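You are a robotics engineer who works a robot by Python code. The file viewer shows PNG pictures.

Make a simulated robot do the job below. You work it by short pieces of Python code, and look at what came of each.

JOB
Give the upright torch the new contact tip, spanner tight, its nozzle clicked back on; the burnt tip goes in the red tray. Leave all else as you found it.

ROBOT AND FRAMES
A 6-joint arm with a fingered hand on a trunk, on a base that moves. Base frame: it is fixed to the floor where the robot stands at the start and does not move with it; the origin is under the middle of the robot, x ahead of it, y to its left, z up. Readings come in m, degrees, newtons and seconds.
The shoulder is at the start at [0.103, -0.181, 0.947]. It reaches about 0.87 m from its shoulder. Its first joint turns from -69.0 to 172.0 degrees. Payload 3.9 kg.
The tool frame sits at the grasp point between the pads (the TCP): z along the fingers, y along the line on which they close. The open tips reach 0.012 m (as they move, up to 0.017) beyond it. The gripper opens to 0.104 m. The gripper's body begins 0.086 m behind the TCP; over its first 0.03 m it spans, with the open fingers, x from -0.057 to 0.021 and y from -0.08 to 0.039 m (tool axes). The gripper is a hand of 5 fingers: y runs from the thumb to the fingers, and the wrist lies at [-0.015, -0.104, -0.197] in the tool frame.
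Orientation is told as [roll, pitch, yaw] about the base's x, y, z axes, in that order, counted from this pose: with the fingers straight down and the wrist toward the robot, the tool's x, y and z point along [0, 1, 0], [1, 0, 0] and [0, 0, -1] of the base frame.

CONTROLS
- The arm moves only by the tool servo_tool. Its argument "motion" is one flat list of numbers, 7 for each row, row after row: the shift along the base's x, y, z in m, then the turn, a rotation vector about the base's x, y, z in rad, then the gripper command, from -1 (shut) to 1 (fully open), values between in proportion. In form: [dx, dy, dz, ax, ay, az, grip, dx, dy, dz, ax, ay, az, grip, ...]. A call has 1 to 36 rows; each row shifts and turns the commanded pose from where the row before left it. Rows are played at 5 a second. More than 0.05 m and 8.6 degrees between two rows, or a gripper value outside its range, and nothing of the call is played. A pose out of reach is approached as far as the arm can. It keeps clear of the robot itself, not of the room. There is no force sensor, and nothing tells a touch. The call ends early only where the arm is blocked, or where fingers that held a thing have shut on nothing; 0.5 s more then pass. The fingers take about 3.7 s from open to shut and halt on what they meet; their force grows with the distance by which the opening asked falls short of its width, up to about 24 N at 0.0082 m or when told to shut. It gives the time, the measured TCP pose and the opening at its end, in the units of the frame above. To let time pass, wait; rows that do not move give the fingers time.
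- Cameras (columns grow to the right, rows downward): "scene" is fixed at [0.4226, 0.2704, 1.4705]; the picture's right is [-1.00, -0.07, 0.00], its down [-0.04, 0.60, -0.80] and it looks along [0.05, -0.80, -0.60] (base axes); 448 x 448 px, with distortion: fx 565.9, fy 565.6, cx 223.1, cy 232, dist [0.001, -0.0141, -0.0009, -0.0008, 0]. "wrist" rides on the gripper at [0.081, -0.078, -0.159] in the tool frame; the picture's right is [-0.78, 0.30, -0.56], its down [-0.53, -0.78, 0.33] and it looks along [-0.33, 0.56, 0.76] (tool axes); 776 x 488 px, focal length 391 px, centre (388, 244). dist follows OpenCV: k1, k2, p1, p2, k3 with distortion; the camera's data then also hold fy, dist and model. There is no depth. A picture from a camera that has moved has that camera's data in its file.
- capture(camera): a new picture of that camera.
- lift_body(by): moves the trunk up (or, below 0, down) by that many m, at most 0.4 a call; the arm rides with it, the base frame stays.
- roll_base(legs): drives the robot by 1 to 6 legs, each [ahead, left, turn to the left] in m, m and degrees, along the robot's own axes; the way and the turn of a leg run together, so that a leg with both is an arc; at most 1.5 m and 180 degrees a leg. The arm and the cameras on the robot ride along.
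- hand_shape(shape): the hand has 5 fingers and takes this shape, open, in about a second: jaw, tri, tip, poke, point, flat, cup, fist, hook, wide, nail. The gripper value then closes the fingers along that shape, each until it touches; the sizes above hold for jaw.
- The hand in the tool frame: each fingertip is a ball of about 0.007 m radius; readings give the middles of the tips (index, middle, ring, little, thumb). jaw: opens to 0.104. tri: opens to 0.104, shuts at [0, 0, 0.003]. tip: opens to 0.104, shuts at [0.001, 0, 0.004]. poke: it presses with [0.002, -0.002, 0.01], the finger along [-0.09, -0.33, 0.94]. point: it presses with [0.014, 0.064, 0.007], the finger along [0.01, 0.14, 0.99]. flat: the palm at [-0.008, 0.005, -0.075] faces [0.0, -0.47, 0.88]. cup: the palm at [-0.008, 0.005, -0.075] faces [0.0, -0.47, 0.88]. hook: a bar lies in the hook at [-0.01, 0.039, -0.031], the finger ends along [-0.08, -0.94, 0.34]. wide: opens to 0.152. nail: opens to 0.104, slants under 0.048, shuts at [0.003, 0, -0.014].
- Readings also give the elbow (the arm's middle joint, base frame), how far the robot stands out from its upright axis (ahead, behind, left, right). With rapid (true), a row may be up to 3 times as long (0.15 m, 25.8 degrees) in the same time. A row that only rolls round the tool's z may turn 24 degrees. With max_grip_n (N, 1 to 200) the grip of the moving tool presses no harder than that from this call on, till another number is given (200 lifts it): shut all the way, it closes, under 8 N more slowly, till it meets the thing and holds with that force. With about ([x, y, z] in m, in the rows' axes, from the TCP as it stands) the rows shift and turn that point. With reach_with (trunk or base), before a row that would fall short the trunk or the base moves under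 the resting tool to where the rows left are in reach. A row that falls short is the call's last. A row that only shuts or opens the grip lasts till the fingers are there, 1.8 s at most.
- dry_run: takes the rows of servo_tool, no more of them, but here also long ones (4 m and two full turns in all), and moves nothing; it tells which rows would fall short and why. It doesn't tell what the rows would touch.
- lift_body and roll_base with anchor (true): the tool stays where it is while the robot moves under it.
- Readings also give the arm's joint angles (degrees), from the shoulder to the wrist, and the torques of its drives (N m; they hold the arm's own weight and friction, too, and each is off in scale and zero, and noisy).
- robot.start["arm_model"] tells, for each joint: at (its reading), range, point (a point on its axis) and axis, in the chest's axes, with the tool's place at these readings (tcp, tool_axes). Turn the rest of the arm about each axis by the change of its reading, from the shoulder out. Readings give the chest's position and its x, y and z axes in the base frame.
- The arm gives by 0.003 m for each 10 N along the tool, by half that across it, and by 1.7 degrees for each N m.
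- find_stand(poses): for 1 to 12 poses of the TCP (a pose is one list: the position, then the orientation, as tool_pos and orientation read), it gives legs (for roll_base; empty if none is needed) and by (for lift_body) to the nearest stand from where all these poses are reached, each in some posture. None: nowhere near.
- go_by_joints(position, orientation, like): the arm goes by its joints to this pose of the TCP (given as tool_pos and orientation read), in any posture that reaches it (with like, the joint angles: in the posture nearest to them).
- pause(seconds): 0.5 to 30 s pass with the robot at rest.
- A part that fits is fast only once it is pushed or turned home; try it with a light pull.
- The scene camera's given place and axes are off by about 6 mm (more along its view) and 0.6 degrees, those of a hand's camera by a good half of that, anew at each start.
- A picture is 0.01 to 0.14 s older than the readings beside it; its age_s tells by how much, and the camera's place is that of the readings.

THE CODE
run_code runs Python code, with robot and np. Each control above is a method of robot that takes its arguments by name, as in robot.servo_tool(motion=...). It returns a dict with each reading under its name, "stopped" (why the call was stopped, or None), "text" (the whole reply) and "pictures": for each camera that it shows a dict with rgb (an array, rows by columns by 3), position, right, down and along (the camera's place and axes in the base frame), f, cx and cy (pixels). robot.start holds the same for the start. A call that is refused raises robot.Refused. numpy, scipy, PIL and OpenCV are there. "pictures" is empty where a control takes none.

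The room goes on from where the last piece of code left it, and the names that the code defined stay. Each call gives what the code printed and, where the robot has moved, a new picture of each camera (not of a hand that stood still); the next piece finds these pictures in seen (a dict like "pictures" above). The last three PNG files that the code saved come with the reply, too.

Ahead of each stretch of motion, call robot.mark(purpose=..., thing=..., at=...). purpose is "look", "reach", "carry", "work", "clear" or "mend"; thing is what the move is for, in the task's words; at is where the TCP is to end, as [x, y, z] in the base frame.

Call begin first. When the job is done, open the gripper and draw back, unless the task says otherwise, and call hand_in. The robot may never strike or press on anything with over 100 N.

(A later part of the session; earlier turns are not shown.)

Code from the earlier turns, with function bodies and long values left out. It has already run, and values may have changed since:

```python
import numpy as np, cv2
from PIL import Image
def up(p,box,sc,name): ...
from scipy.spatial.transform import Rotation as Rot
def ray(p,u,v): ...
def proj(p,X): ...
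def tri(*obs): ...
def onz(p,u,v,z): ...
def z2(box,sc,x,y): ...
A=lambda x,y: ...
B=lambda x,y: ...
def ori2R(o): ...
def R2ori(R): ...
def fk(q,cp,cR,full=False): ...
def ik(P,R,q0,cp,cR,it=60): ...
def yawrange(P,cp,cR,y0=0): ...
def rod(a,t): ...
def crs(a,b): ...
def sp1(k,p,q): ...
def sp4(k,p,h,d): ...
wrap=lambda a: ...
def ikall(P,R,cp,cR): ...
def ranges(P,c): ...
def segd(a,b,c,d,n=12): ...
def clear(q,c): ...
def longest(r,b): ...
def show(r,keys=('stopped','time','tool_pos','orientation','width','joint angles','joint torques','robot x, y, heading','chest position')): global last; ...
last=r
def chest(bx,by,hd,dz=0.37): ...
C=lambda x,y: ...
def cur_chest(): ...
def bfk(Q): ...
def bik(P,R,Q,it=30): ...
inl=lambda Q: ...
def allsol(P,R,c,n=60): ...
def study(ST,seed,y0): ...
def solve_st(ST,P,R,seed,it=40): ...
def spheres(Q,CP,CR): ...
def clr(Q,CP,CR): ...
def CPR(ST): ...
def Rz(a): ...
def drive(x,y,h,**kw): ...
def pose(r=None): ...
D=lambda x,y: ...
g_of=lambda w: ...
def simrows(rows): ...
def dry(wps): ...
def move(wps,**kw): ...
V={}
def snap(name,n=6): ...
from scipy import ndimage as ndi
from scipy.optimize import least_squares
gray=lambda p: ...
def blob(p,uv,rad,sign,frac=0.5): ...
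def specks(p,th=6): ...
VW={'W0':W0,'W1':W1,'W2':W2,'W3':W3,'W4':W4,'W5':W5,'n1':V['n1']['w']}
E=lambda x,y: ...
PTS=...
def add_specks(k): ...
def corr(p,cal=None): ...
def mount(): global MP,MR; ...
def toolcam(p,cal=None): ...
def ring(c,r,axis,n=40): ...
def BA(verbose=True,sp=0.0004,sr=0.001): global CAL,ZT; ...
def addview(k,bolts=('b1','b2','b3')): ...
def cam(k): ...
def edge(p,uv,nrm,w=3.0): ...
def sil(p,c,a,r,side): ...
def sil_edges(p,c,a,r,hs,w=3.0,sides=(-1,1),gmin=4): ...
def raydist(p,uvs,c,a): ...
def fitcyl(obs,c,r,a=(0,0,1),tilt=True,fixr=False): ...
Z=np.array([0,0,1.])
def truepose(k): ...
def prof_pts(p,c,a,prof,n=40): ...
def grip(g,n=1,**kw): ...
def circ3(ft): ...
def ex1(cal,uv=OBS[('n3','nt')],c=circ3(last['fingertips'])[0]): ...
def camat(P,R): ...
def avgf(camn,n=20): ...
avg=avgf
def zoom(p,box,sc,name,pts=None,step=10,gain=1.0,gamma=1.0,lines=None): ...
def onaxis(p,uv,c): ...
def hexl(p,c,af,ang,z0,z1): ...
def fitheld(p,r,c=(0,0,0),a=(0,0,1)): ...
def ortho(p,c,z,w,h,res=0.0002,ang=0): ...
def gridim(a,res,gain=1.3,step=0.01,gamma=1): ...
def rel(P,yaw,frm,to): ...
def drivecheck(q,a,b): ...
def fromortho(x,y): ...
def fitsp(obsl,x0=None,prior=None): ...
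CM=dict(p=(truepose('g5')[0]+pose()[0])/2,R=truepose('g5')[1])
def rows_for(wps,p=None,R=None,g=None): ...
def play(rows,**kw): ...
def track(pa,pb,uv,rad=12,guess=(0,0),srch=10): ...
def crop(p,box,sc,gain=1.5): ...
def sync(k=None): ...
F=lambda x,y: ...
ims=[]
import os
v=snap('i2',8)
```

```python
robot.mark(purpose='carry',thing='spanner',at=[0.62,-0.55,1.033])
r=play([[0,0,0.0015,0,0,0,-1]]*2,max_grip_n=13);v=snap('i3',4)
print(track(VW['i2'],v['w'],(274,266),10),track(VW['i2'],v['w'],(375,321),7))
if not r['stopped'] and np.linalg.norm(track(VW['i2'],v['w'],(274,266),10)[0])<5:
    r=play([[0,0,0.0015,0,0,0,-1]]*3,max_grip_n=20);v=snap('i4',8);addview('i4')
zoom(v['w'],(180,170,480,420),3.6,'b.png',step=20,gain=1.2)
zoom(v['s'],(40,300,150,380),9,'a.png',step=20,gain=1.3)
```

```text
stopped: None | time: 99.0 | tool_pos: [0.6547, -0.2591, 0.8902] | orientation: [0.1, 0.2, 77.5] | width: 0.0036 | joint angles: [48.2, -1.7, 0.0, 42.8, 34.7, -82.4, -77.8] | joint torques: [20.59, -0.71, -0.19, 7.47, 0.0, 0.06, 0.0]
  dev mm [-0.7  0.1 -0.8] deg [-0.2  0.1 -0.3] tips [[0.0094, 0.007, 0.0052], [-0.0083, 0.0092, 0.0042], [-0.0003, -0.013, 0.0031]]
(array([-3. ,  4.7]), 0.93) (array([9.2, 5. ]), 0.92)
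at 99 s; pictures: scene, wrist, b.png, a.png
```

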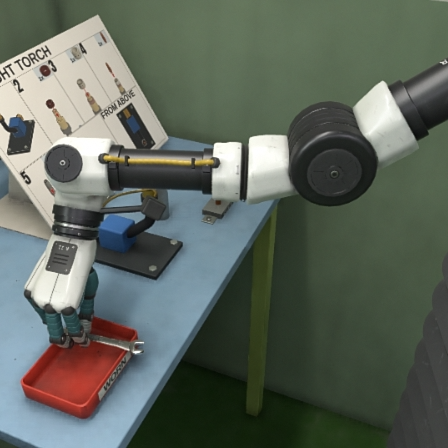

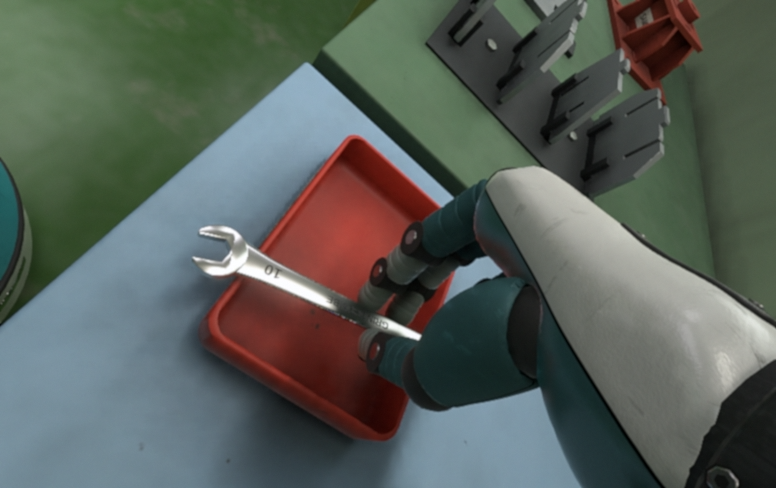

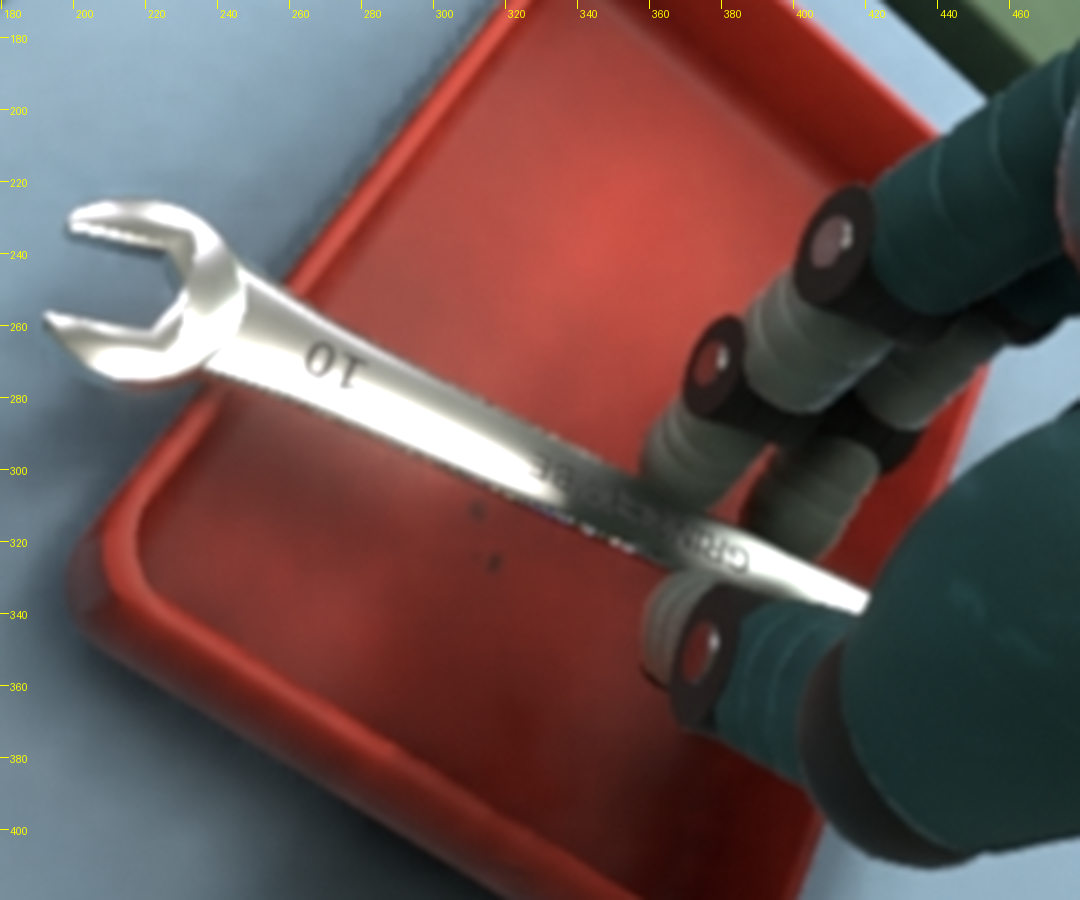

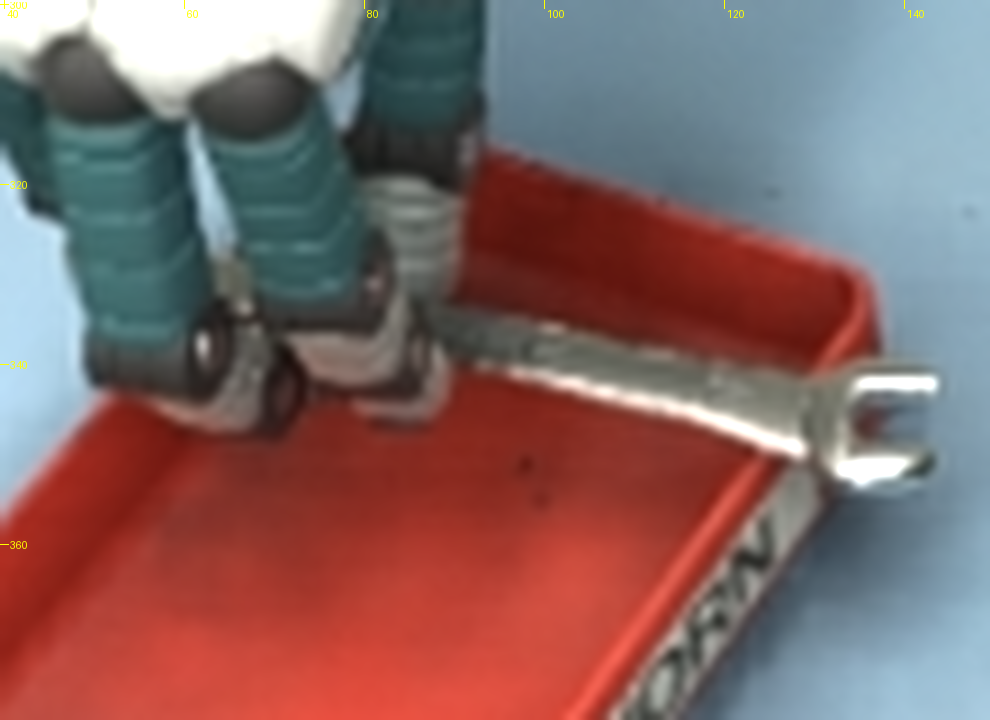

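```python
r=play([[0,0,0.001,0,0,0,-1]]*2+[[0,0,0.003,0,0,0,-1]]*3,max_grip_n=20);v=snap('i4',8);addview('i4')
print(track(V['i3']['w'],v['w'],(271,271),10))
zoom(v['w'],(180,170,480,420),3.6,'b.png',step=20,gain=1.2)
zoom(v['s'],(40,300,150,380),9,'a.png',step=20,gain=1.3)
```

```text
stopped: None | time: 100.1 | tool_pos: [0.6547, -0.2612, 0.9025] | orientation: [0.1, 0.2, 77.5] | width: 0.0028 | joint angles: [47.3, -1.7, 0.0, 46.4, 34.5, -84.6, -76.3] | joint torques: [20.69, -0.93, -0.18, 7.0, 0.0, 0.08, 0.01]
  dev mm [-0.7 -2.   0.5] deg [-0.2  0.1 -0.3] tips [[0.0076, 0.0075, 0.0054], [-0.0112, 0.008, 0.0043], [-0.0005, -0.0117, 0.0032]]
(array([ 2. , -2.7]), 0.84)
at 100 s; pictures: scene, wrist, b.png, a.png
```

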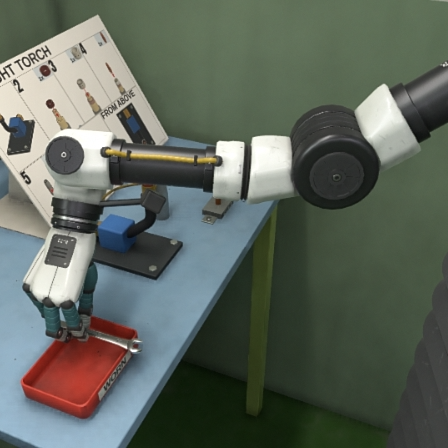

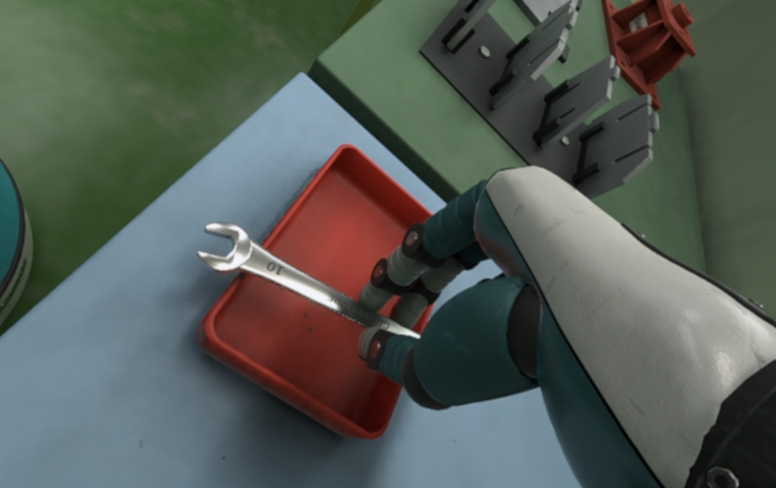

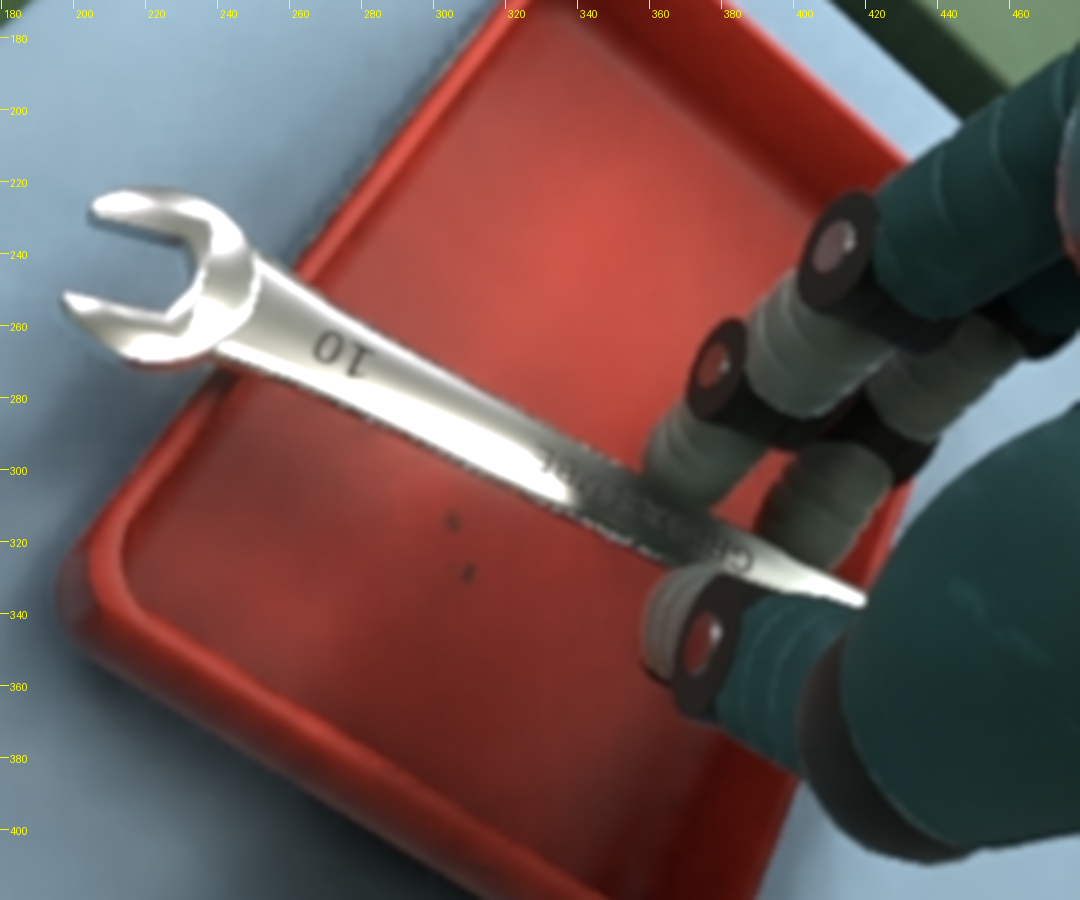

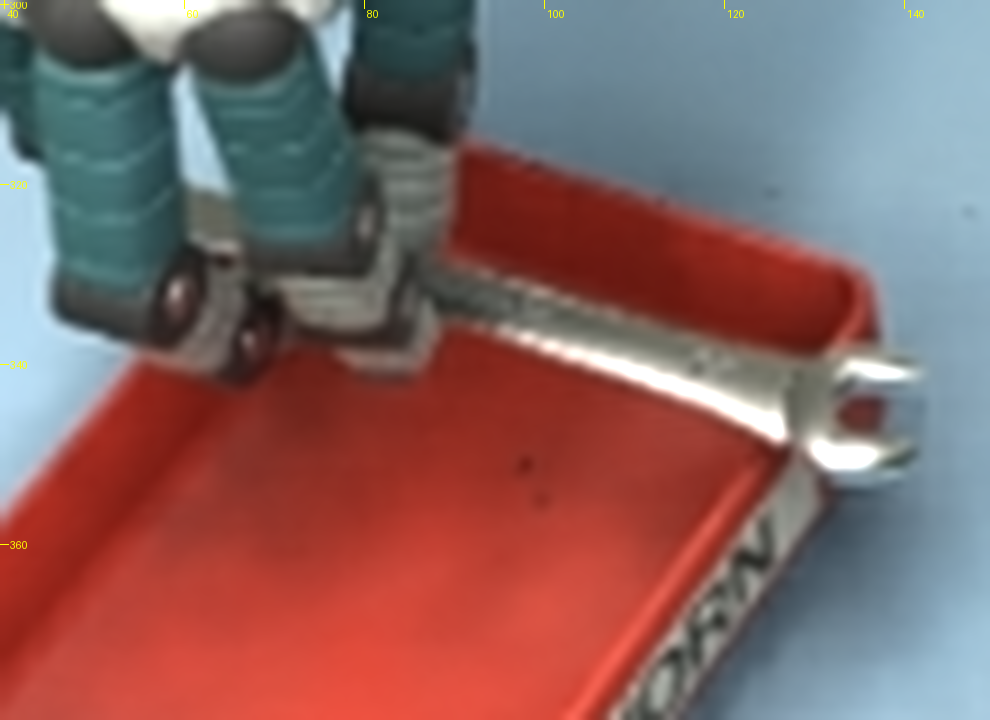

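```python
def outline():
    P=[];N=[];ZZ=[];c15,s15=np.cos(np.radians(15)),np.sin(np.radians(15));Rj=np.array([[c15,-s15],[s15,c15]]);c0=np.array([0.3,0.2])
    def add(p,n,z):P.append(p);N.append(n);ZZ.append(z)
    for a in np.r_[np.arange(42,161,9),np.arange(-130,-38,9)]:
        n=np.array([np.cos(np.radians(a)),np.sin(np.radians(a))]);add(c0+11.2*n,n,(0,-4.5))
    for sg in(-1,1):
        for u in np.arange(-7,2.1,1.5):add(Rj@[u,sg*5.35],Rj@[0,-sg],(0,-4.5))
        for t in(.25,.5,.75):add(Rj@[2.9+2.9*t,sg*5.35*(1-t)],Rj@[-.87,-sg*.5],(0,-4.5))
        for u in np.arange(14,70,3):add(np.array([u,0.9+sg*np.interp(u,[11.5,20,30,40,60,100],[6.5,5.4,4.9,4.7,4.6,4.6])]),np.array([0,sg]),(-0.6,-3.9))
    return np.array(P)/1000,np.array(N,float),np.array(ZZ)/1000
OL,ON,OZ=outline();ON3=np.c_[ON,0*ON[:,0]]
def sp_pts(p,o,Rr):
    vis=np.einsum('ij,ij->i',ON3@Rr.T,p['position']-o-np.c_[OL,OZ[:,0]]@Rr.T)/np.linalg.norm(p['position']-o)
    bot=(vis>0)&('dist' in p)
    return np.c_[OL,np.where(bot,OZ[:,1],OZ[:,0])],vis
def edges(p,UV,NN,w):
    ts=np.arange(-w-1,w+1.01,0.1);xy=(UV[:,None]+ts[None,:,None]*NN[:,None]).astype(np.float32)
    pr=cv2.remap(np.asarray(p['rgb'],np.float32),xy[...,0],xy[...,1],cv2.INTER_CUBIC)
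    if 'dist' in p: pr=pr-0.65*pr.mean(2,keepdims=True)
    g=np.linalg.norm(ndi.gaussian_filter1d(pr,4,axis=1,order=1),axis=2)*10;i=g[:,10:-10].argmax(1)+10
    return UV+ts[i][:,None]*NN,g[np.arange(len(i)),i]*((i>10)&(i<len(ts)-11))
GTS=np.array([0,-0.002,0.0025])
def fit_spanner(k,oT,RT,cams=('w','s'),ws=(6,4,2.5,1.5),smask=None,draw=True,grip=True):
    p,R=truepose(k);o=p+R@oT;Rr=R@RT;C_=[cam(k) if c=='w' else corr(V[k]['s']) for c in cams]
    for w in ws:
        D_=[]
        for c in C_:
            X,vis=sp_pts(c,o,Rr);UV=proj(c,o+X@Rr.T);T=proj(c,o+(X+0.0005*np.c_[-ON[:,1],ON[:,0],0*ON[:,0]])@Rr.T)-UV;T/=np.linalg.norm(T,axis=1)[:,None];NN=np.c_[-T[:,1],T[:,0]]
            E_,g=edges(c,UV,NN,min(w,1.5) if 'dist' in c else w);m=g>(4 if 'dist' in c else 10)
            if 'dist' in c: m&=(OL[:,0]<0.055) if smask is None else smask
            D_.append((c,X[m],E_[m],NN[m]))
        def f(x):
            R2=Rr@cv2.Rodrigues(x[3:])[0];o2=o+x[:3]
            g=R2.T@(p+R@GTS-o2)
            return np.r_[np.concatenate([((proj(c,o2+X@R2.T)-E_)*NN).sum(1) for c,X,E_,NN in D_]),(g[2]+0.00225)*(1500 if grip else 0),x[3:]*2]
        s_=least_squares(f,np.zeros(6),x_scale=[.001]*3+[.02]*3,loss='soft_l1',f_scale=0.4);o=o+s_.x[:3];Rr=Rr@cv2.Rodrigues(s_.x[3:])[0]
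    e=Rot.from_matrix(Rr).as_euler('ZYX',degrees=True);oT=R.T@(o-p);RT=R.T@Rr
    print('jaw centre (top)',o.round(4),'yaw,pitch,roll',e.round(1),'| in tool',oT.round(4),Rot.from_matrix(RT0.T@RT).as_euler('ZYX',degrees=True).round(1),'res',np.median(np.abs(s_.fun)).round(2))
    if draw:
        for c,nm in[(cam(k),'a.png'),(corr(V[k]['s']),'b.png')]:
            UV=proj(c,o+sp_pts(c,o,Rr)[0]@Rr.T);lo=UV.min(0)-(14 if 'dist' in c else 30);hi=UV.max(0)+(14 if 'dist' in c else 20)
            zoom(c,(*lo,*hi),int(1000/(hi-lo).max()),nm,UV,step=20,gain=1.15)
    return oT,RT,o,Rr
RT0=np.diag([-1.,1,-1])
BA(False)
for k,o0 in[('g2',[0.075,-0.001,-0.011]),('g9',[0.075,0,0.022]),('i2',[0.0795,-0.002,0.0])]:
    a=fit_spanner(k,np.array(o0),RT0,draw=False,grip=False)
oT,RT,o,Rr=fit_spanner('i4',a[0]+[0,0.001,0.007],a[1]@Rot.from_euler('y',-5,degrees=True).as_matrix())
```

```text
cal [ 0.0014 -0.0019  0.0034 -0.0016 -0.0022  0.003  -0.0055 -0.0093  0.0076 -0.0021  0.0009 -0.0062] sd [0.0004 0.0004 0.0007 0.0007 0.0006 0.0008 0.0014 0.0015 0.001  0.0014 0.0015 0.0011 0.0008] ZT 0.853 cost 96.0
{'b1': [0.5893, -0.4335, 0.8672], 'b2': [0.5645, -0.5052, 0.8673], 'b3': [0.7173, -0.4776, 0.8679], 'nt': [0.5935, -0.4755, 1.0593]}
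jaw centre (top) [ 0.7095 -0.3829  0.857 ] yaw,pitch,roll [-19.4  -1.8  -0.8] | in tool [ 0.0753 -0.0018 -0.0113] [-0.3 -1.6 -0.9] res 0.4
jaw centre (top) [ 0.7081 -0.3879  0.8571] yaw,pitch,roll [-15.1  -0.8  -0.9] | in tool [ 0.0734 -0.001   0.0233] [ 1.2 -0.9 -1. ] res 0.31
jaw centre (top) [ 0.577  -0.2474  0.8863] yaw,pitch,roll [-10.3  -2.6  -4.3] | in tool [ 0.0791 -0.0046  0.0018] [ 2.2 -2.9 -4.2] res 0.29
jaw centre (top) [ 0.5789 -0.2461  0.8922] yaw,pitch,roll [-12.1  -8.2  -3. ] | in tool [ 0.0783 -0.0025  0.0087] [ 0.4 -8.4 -2.9] res 0.27
at 100 s; pictures: a.png, b.png
```

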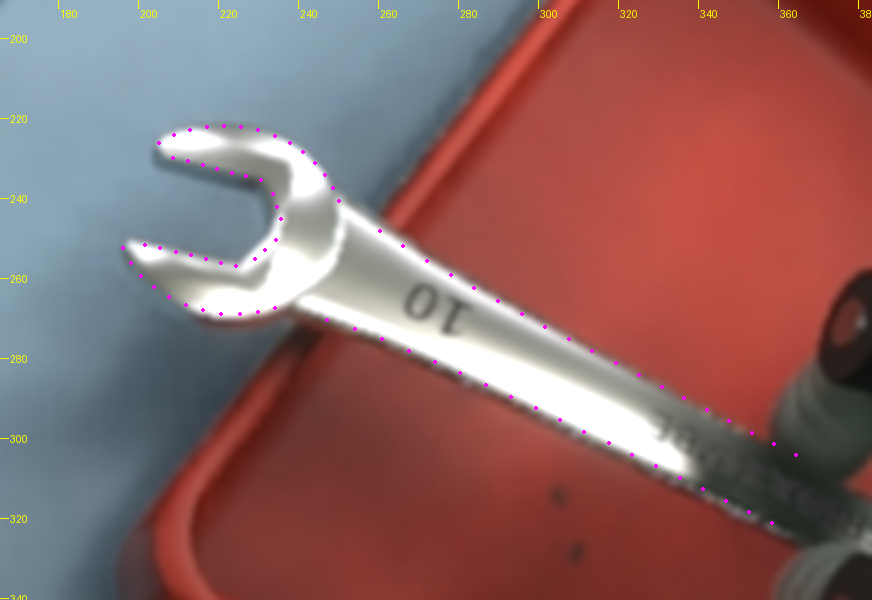

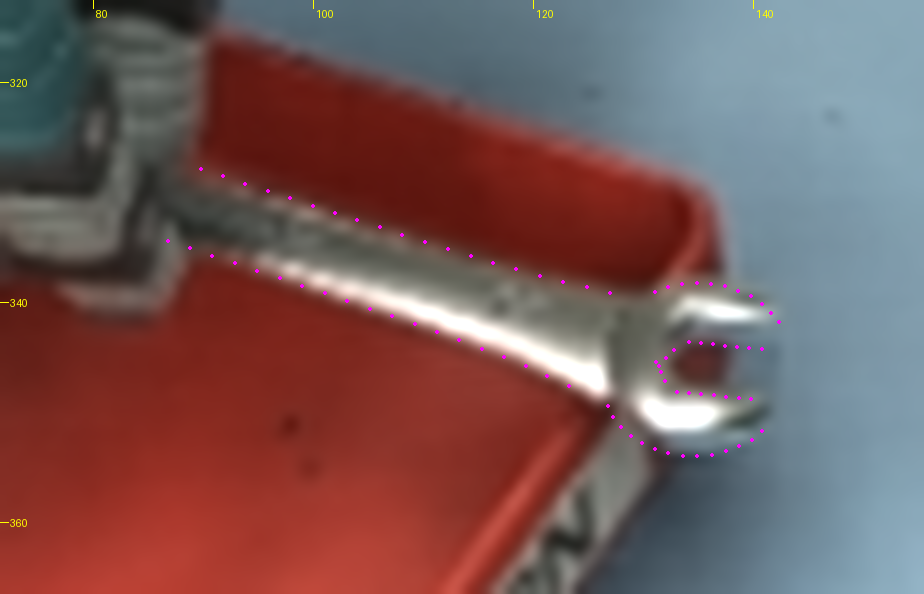

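```python
sync('i4')
r=move([([0.65,-0.275,0.95],70,None,0.012)]);v=snap('j1',8);addview('j1')
oT,RT,o,Rr=fit_spanner('j1',oT,RT)
```

```text
stopped: None | time: 101.6 | tool_pos: [0.6499, -0.2745, 0.9514] | orientation: [-0.3, -0.3, 70.4] | width: 0.002 | joint angles: [41.7, -0.6, 0.0, 65.5, 33.9, -91.6, -63.7] | joint torques: [18.92, 0.14, -0.18, 7.49, 0.06, 0.38, 0.02]
  dev mm [-0.1  0.5  1.4] deg [ 0.2 -0.4  0.4] tips [[0.0104, 0.007, 0.0048], [-0.0092, 0.0095, 0.0036], [-0.0005, -0.0117, 0.0032]]
jaw centre (top) [ 0.578  -0.2525  0.9432] yaw,pitch,roll [-20.   -8.1   0.3] | in tool [ 0.076  -0.0037  0.0081] [-0.2 -7.7 -0. ] res 0.59
at 102 s; pictures: scene, wrist, a.png, b.png
```

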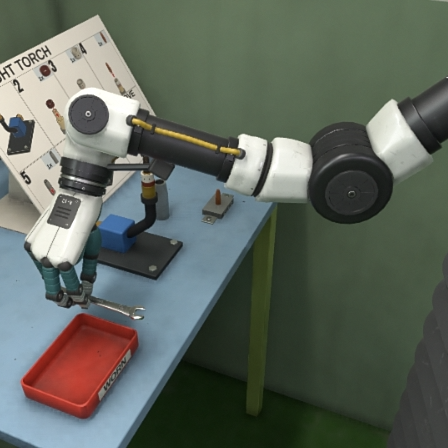

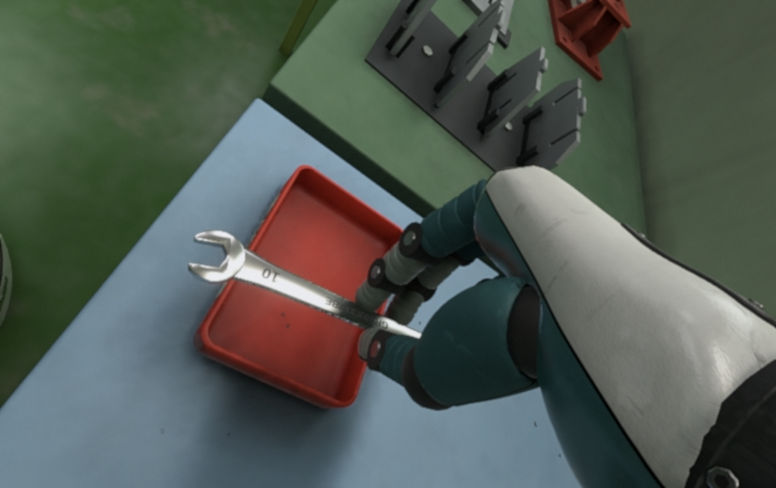

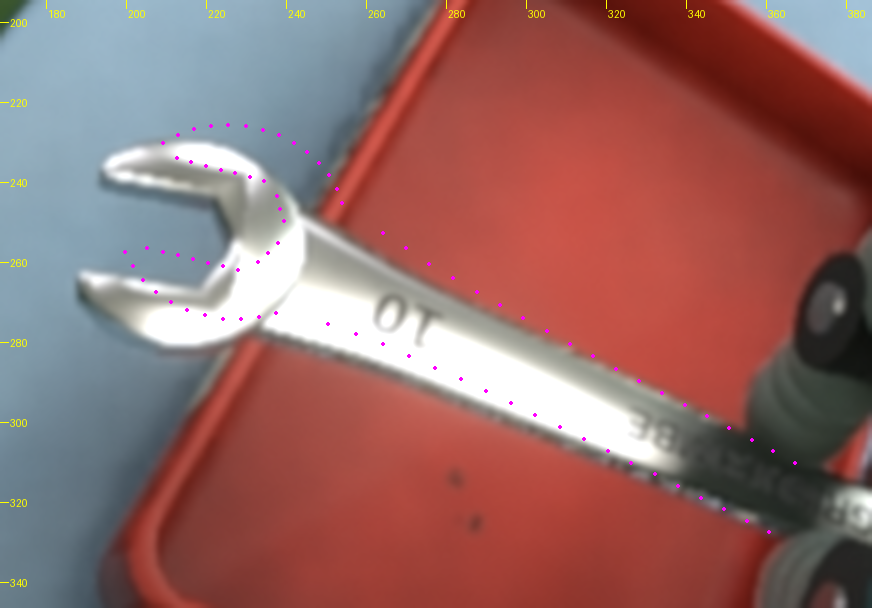

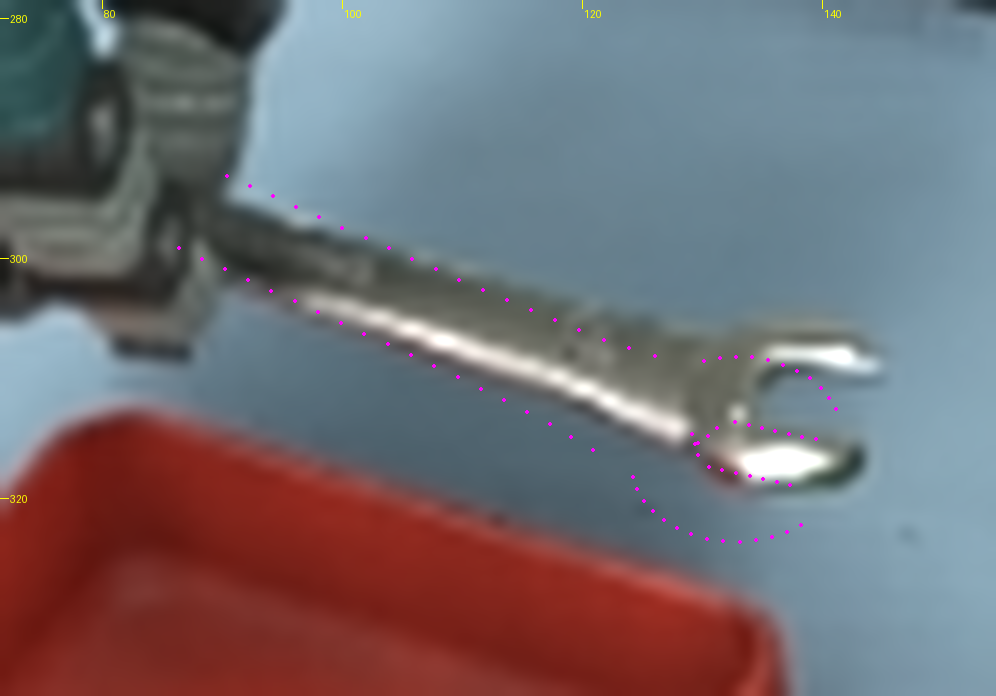

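```python
def coarse(k,oT,RT):
    tc=toolcam(VW[k]);im=np.asarray(tc['rgb'],np.float32)
    gx=ndi.gaussian_filter(im,(1,1,0),order=(0,1,0));gy=ndi.gaussian_filter(im,(1,1,0),order=(1,0,0));best=(-1,)
    for a in np.arange(-12,12.1,0.4):
        Rz_=Rz(a);R2=Rz_@RT;X=np.c_[OL,OZ[:,0]]
        for dx in np.arange(-0.007,0.0071,0.0006):
          for dy in(-0.002,0,0.002):
            o=Rz_@oT+[dx,dy,0];UV=proj(tc,o+X@R2.T);NN=proj(tc,o+(X+ON3*0.001)@R2.T)-UV;NN/=np.linalg.norm(NN,axis=1)[:,None]
            u,v=UV.round().astype(int).T;sc_=np.minimum(np.linalg.norm(gx[v,u]*NN[:,:1]+gy[v,u]*NN[:,1:],axis=1),25).sum()
            if sc_>best[0]:best=(sc_,o,R2)
    return best[1:]
oT,RT,o,Rr=fit_spanner('j1',*coarse('j1',np.array([0.079,-0.003,0.008]),RT0@Rot.from_euler('ZYX',[1,-8,-3],degrees=True).as_matrix()))
# hexagon from the close view: unwrap the side
def unwrap(p,c,z0,z1,name=None,half=0.008,res=0.00004):
    d=np.r_[(p['position']-c)[:2],0];d/=np.linalg.norm(d);u=np.cross(Z,d)
    a=np.arange(-half,half,res);zz=np.arange(z1,z0,-res);X=np.array([c[0],c[1],0])+a[None,:,None]*u+zz[:,None,None]*Z
    uv=proj(p,X.reshape(-1,3)).reshape(len(zz),len(a),2).astype(np.float32)
    return cv2.remap(np.asarray(p['rgb'],np.float32),uv[...,0],uv[...,1],cv2.INTER_CUBIC),a,zz,np.degrees(np.arctan2(d[1],d[0]))
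im,a,zz,az=unwrap(cam('c1'),PTS['nt'],1.015,1.058);print(az)
Image.fromarray(np.hstack([gridim(im,0.00004,g_,0.002) for g_ in(1,5)])).save('c.png')
for z0,z1 in[(1.0305,1.034),(1.039,1.043)]:
    pr=im[(zz>z0)&(zz<z1)].mean((0,2));g=ndi.gaussian_filter1d(pr,3,order=1);mid=np.abs(a)<0.0025
    print(a[g.argmin()],a[g.argmax()],a[mid][np.abs(g[mid]).argmax()])
```

```text
jaw centre (top) [ 0.5739 -0.2564  0.945 ] yaw,pitch,roll [-14.3  -5.5  -2.4] | in tool [ 0.0785 -0.0088  0.0062] [ 5.5 -5.1 -2.7] res 0.37
-133.120928890189
-0.004399999999999991 0.005520000000000035 8.000000000002103e-05
-0.0038799999999999894 0.005360000000000035 -0.0024799999999999857
at 102 s; pictures: a.png, b.png, c.png
```

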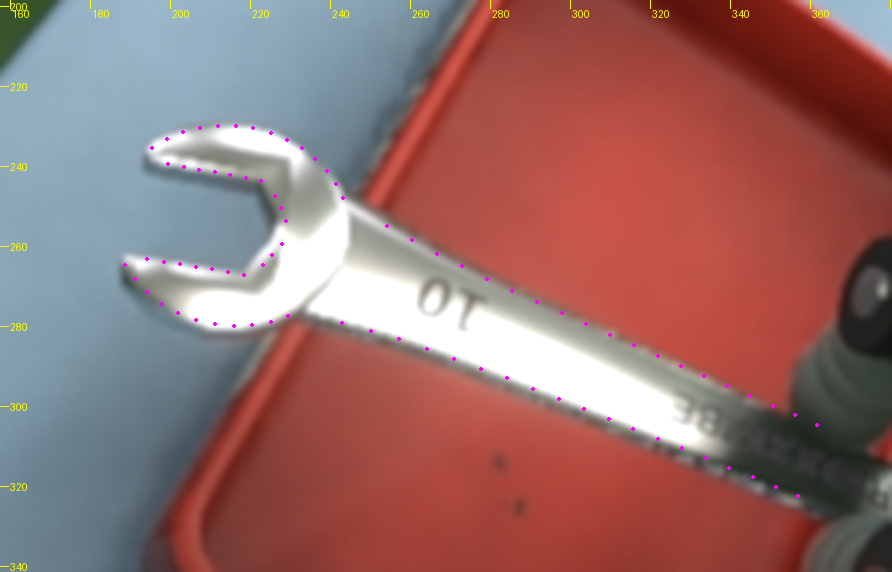

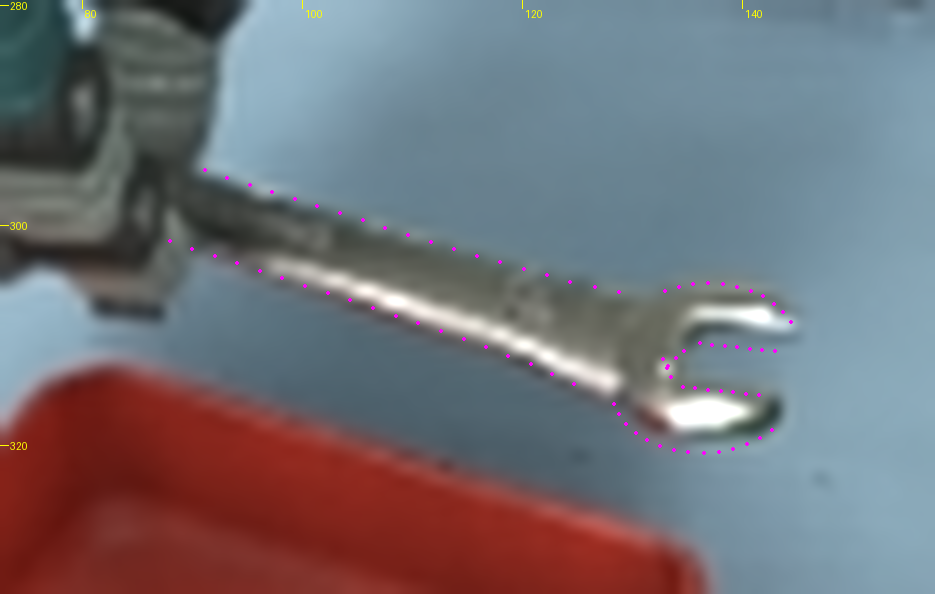

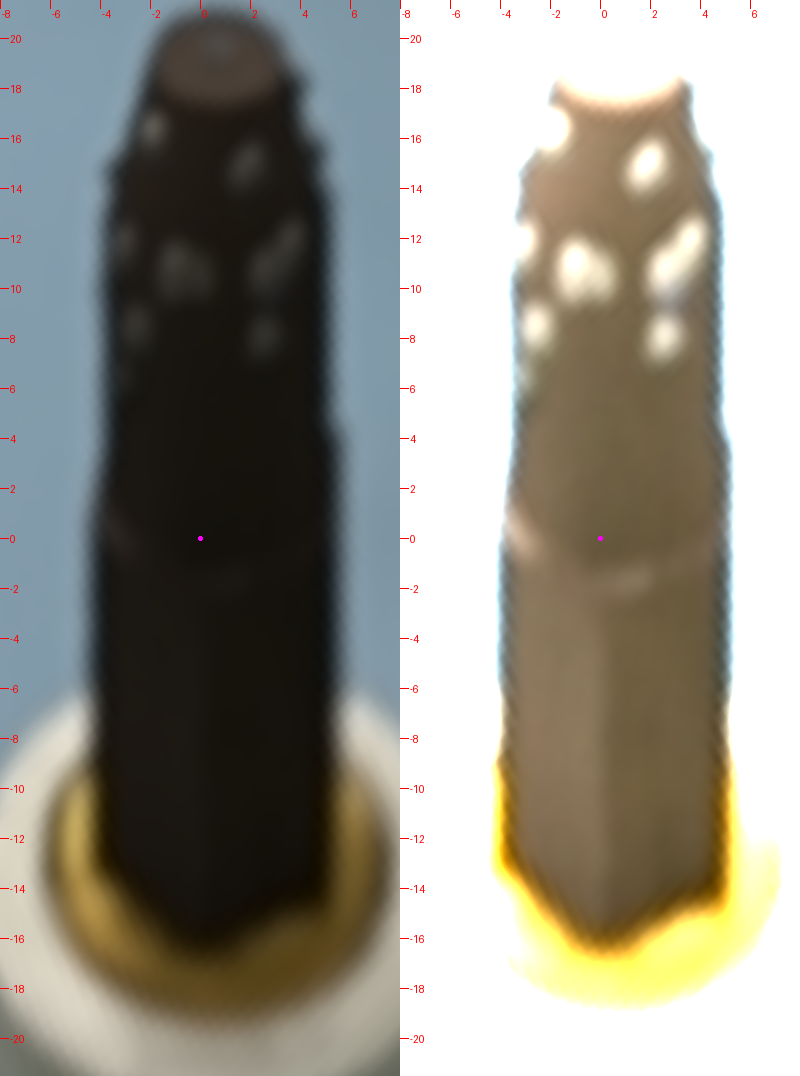

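```python
AXT=np.array([0.5939,-0.4759,0])
def dirv(a): return np.array([np.cos(np.radians(a)),np.sin(np.radians(a)),0])
def sp_target(jd,back,z,oT,RT,side=0):
    Rs=Rot.from_euler('ZYX',[jd-195,-1,-1],degrees=True).as_matrix();R=Rs@RT.T
    return AXT-back*dirv(jd)+side*dirv(jd+90)+[0,0,z]-R@oT,R
P,R=sp_target(100,0.027,1.035,oT,RT);print(P,R2ori(R))
wps=[([0.63,-0.33,1.04],48,None,0.03),([0.60,-0.42,1.09],20,None,0.03),([0.585,-0.52,1.095],0,None,0.03),(P+[0.002,0.005,0.045],R,None,0.025),(P,R,None,0.012)]
sm=simrows(rows_for(wps));dry(wps)
robot.mark(purpose='carry',thing='spanner',at=P.tolist())
if not sm['bad'] and sm['torch']>0.02:
    r=move(wps[:-1]);v=snap('j2',8);addview('j2');BA(False)
    oT,RT,o,Rr=fit_spanner('j2',*coarse('j2',oT,RT))
```

```text
[ 0.59287155 -0.58152308  1.03557382] [  4.20384155  -1.26503144 -10.4865177 ]
{'n': 19, 'bad': [], 'q': [20.0, 38.0, 0.0, 98.0, 33.0, -78.0, 16.0], 'torch': 0.063, 'card': 0.183, 'block': 0.177, 'newtip': 0.199, 'noz': 0.134, 'wall': 0.19, 'table': 0.232}
every row is in reach
fingertips at the last pose, as now bent (base frame): [[0.601, -0.571, 1.032], [0.6, -0.59, 1.032], [0.582, -0.608, 1.1], [0.577, -0.62, 1.103], [0.581, -0.578, 1.033]]
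stopped: None | time: 105.1 | tool_pos: [0.5939, -0.576, 1.0813] | orientation: [4.0, -1.6, -10.5] | width: 0.0032 | joint angles: [23.7, 38.7, 0.0, 101.3, 33.6, -84.4, 18.3] | joint torques: [12.8, 9.56, -0.1, 5.99, -0.98, 0.82, -0.08]
  dev mm [-1.   0.5  0.7] deg [-0.3 -0.3 -0. ] tips [[0.0063, 0.0084, 0.0051], [-0.0082, 0.0079, 0.0039], [-0.0005, -0.0117, 0.0032]]
cal [ 0.0014 -0.002   0.0035 -0.0013 -0.0024  0.0034 -0.0057 -0.0092  0.0075 -0.002   0.0011 -0.0062] sd [0.0004 0.0004 0.0007 0.0006 0.0006 0.0007 0.0014 0.0015 0.001  0.0014 0.0015 0.0011 0.0008] ZT 0.853 cost 111.4
{'b1': [0.5893, -0.4333, 0.8673], 'b2': [0.5644, -0.5051, 0.8673], 'b3': [0.7172, -0.4775, 0.8679], 'nt': [0.5936, -0.4754, 1.0593]}
jaw centre (top) [ 0.6084 -0.4967  1.0791] yaw,pitch,roll [-100.3   -1.    -3.2] | in tool [ 0.0792 -0.0001  0.0074] [ 0.2 -5.  -4.8] res 0.39
at 105 s; pictures: scene, wrist, a.png, b.png
```

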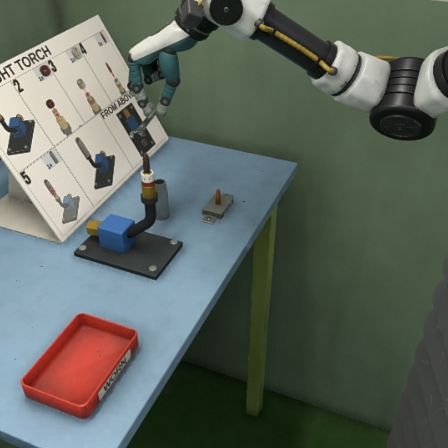

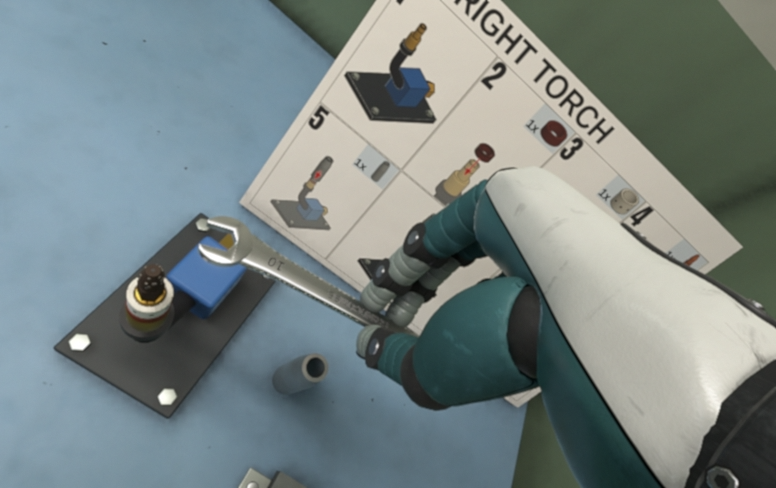

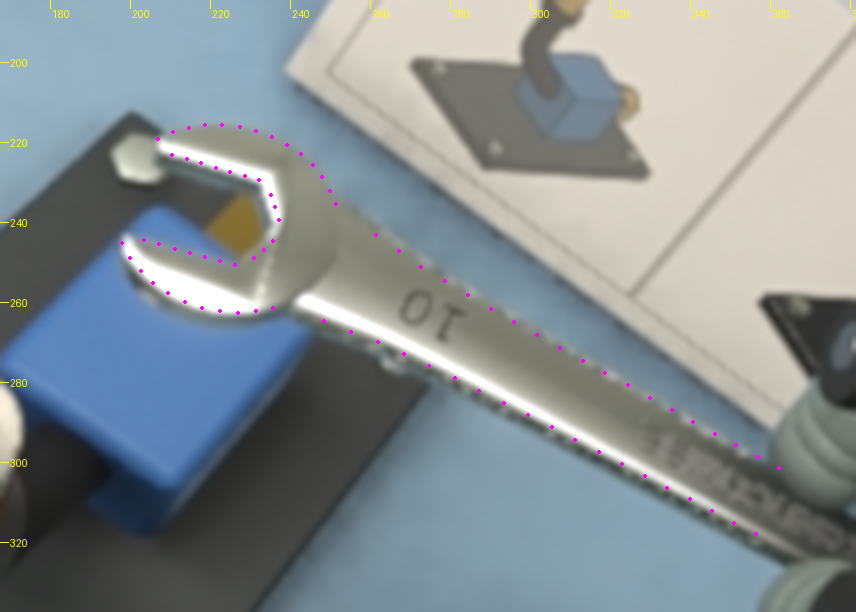

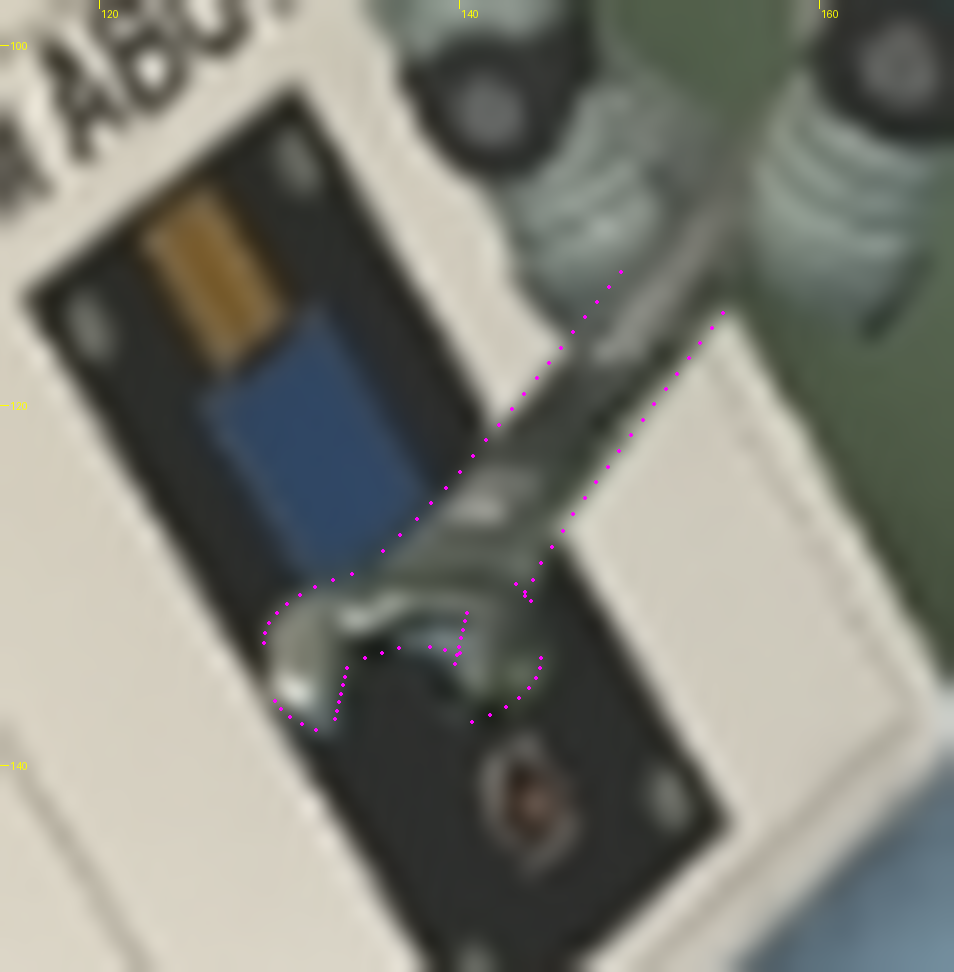

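```python
def fing(p): return [track(VW['j2'],p,uv,7,srch=9)[0].round(1).tolist() for uv in[(381,270),(414,237),(374,347)]]
for k in('i2','i3','i4','j1'):print(k,fing(V[k]['w']))
def quick(k,n=3):
    V[k]=dict(w=avg('wrist',n),r=last);VW[k]=V[k]['w']
    print('   label',track(VW['j2'],VW[k],(275,263),9,srch=20),'fingers',fing(VW[k]))
for i in range(3):
    r=play([[-0.001,-0.001,-0.005,0,0,0,-1]]*2,max_grip_n=200);quick(f'q{i}')
    if r['stopped']:break
```

```text
i2 [[-1.1, 0.1], [-1.3, -1.9], [0.2, 3.6]]
i3 [[-2.1, -0.3], [-2.2, -1.6], [1.1, 2.2]]
i4 [[-1.4, 1.1], [-1.6, 0.0], [1.5, -0.3]]
j1 [[-4.4, 0.5], [-3.5, -0.6], [1.6, -0.1]]
stopped: None | time: 105.8 | tool_pos: [0.5919, -0.5796, 1.0708] | orientation: [3.9, -1.6, -10.4] | width: 0.0016 | joint angles: [22.4, 38.9, 0.0, 101.0, 33.5, -82.8, 18.2] | joint torques: [13.5, 9.38, -0.22, 5.47, -0.97, 0.88, -0.07]
  dev mm [-1.  -1.1  0.2] deg [-0.4 -0.3  0.1] tips [[0.0103, 0.0066, 0.0038], [-0.0079, 0.0095, 0.0037], [-0.0005, -0.0117, 0.0032]]
   label (array([-3.5,  8.5]), 0.98) fingers [[-1.7, 0.3], [-1.3, -0.1], [2.1, 0.8]]
stopped: None | time: 106.8 | tool_pos: [0.59, -0.5804, 1.0618] | orientation: [3.9, -1.6, -10.4] | width: 0.0014 | joint angles: [20.9, 39.1, 0.0, 100.9, 33.6, -81.3, 18.3] | joint torques: [13.31, 9.66, -0.22, 5.53, -0.94, 0.79, -0.07]
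  dev mm [-0.9  0.1  1.2] deg [-0.4 -0.3  0.1] tips [[0.0034, 0.0049, 0.0038], [-0.0118, 0.0003, 0.0014], [-0.0018, -0.0005, -0.0007]]
   label (array([ 0.1, -8.1]), 0.48) fingers [[7.6, 6.1], [5.4, 3.9], [-0.2, -4.1]]
stopped: stopped in row 1: the held thing left the tool; the commanded pose is now the measured one | time: 107.3 | tool_pos: [0.5902, -0.5801, 1.0585] | orientation: [3.9, -1.7, -10.4] | width: 0.0 | joint angles: [20.6, 39.0, 0.0, 100.7, 33.5, -80.8, 18.3] | joint torques: [12.45, 9.97, -0.04, 5.55, -1.01, 0.85, -0.04]
time: 107.3
tool_pos: [0.5902, -0.5801, 1.0585]
orientation: [3.9, -1.7, -10.4]
width: 0.0
shape: tri
fingertips: [[0.009, 0.0047, 0.0043], [-0.0092, 0.0039, 0.003], [-0.0247, -0.0057, -0.0579], [-0.0358, -0.0079, -0.0636], [0.0012, -0.0032, 0.0019]]
joint angles: [20.6, 39.0, 0.0, 100.7, 33.5, -80.8, 18.3]
joint torques: [12.45, 9.97, -0.04, 5.55, -1.01, 0.85, -0.04]
elbow: [0.1963, -0.5445, 1.1213]
joints allow a turn about the tool's z of: [100.0, -100.0]
trunk travel left (down, up): [-0.452, 0.005]
robot x, y, heading: [0.0606, -0.1551, 0.5]
stands out: [0.566, 0.315, 0.286, 0.502]
chest position: [0.0335, -0.1594, 1.3479]
chest axes: [[1.0, 0.0097, -0.001], [-0.0097, 0.9999, 0.0035], [0.001, -0.0035, 1.0]]
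stopped in row 1: the held thing left the tool; the commanded pose is now the measured one
  dev mm [0. 0. 0.] deg [0. 0. 0.] tips [[0.009, 0.0047, 0.0043], [-0.0092, 0.0039, 0.003], [0.0012, -0.0032, 0.0019]]
   label (array([ 0.4, -8.6]), 0.48) fingers [[-3.5, 6.6], [-2.9, 5.6], [-8.2, -1.7]]
at 107 s; pictures: scene, wrist
```

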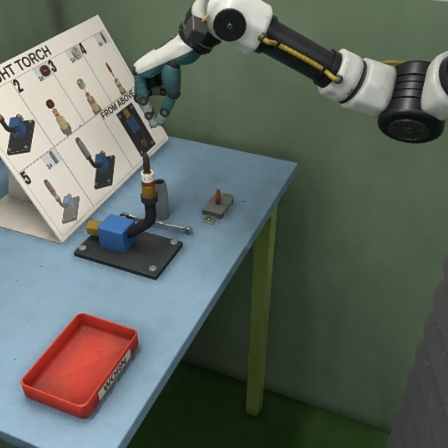

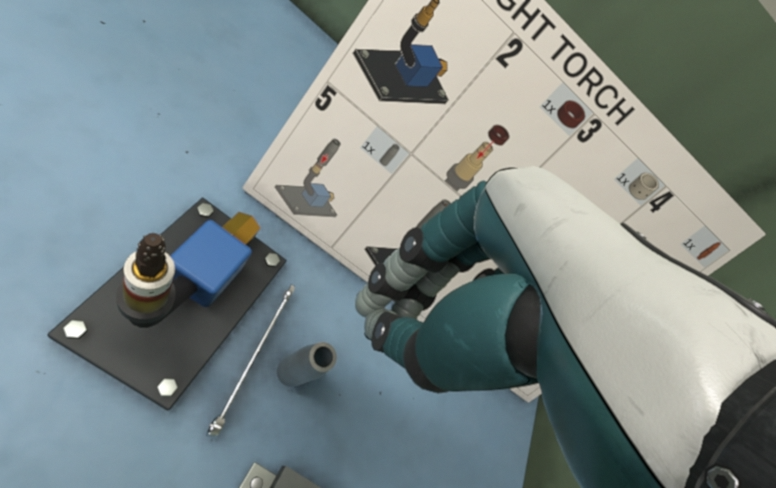

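```python
v=snap('k1',10);addview('k1');sync('k1');print(robot.capture(camera='wrist')['text'])
zoom(v['w'],(150,260,370,470),5,'a.png',step=20,gain=1.3)
zoom(v['s'],(100,170,240,270),8,'b.png',step=20,gain=1.3)
Image.fromarray(np.vstack([np.hstack([crop(VW[k],(180,190,460,450),2,1.3) for k in ks]) for ks in(('j2','q0'),('q1','q2'))])).save('c.png')
```

```text
taken
at 107 s; pictures: a.png, b.png, c.png
```

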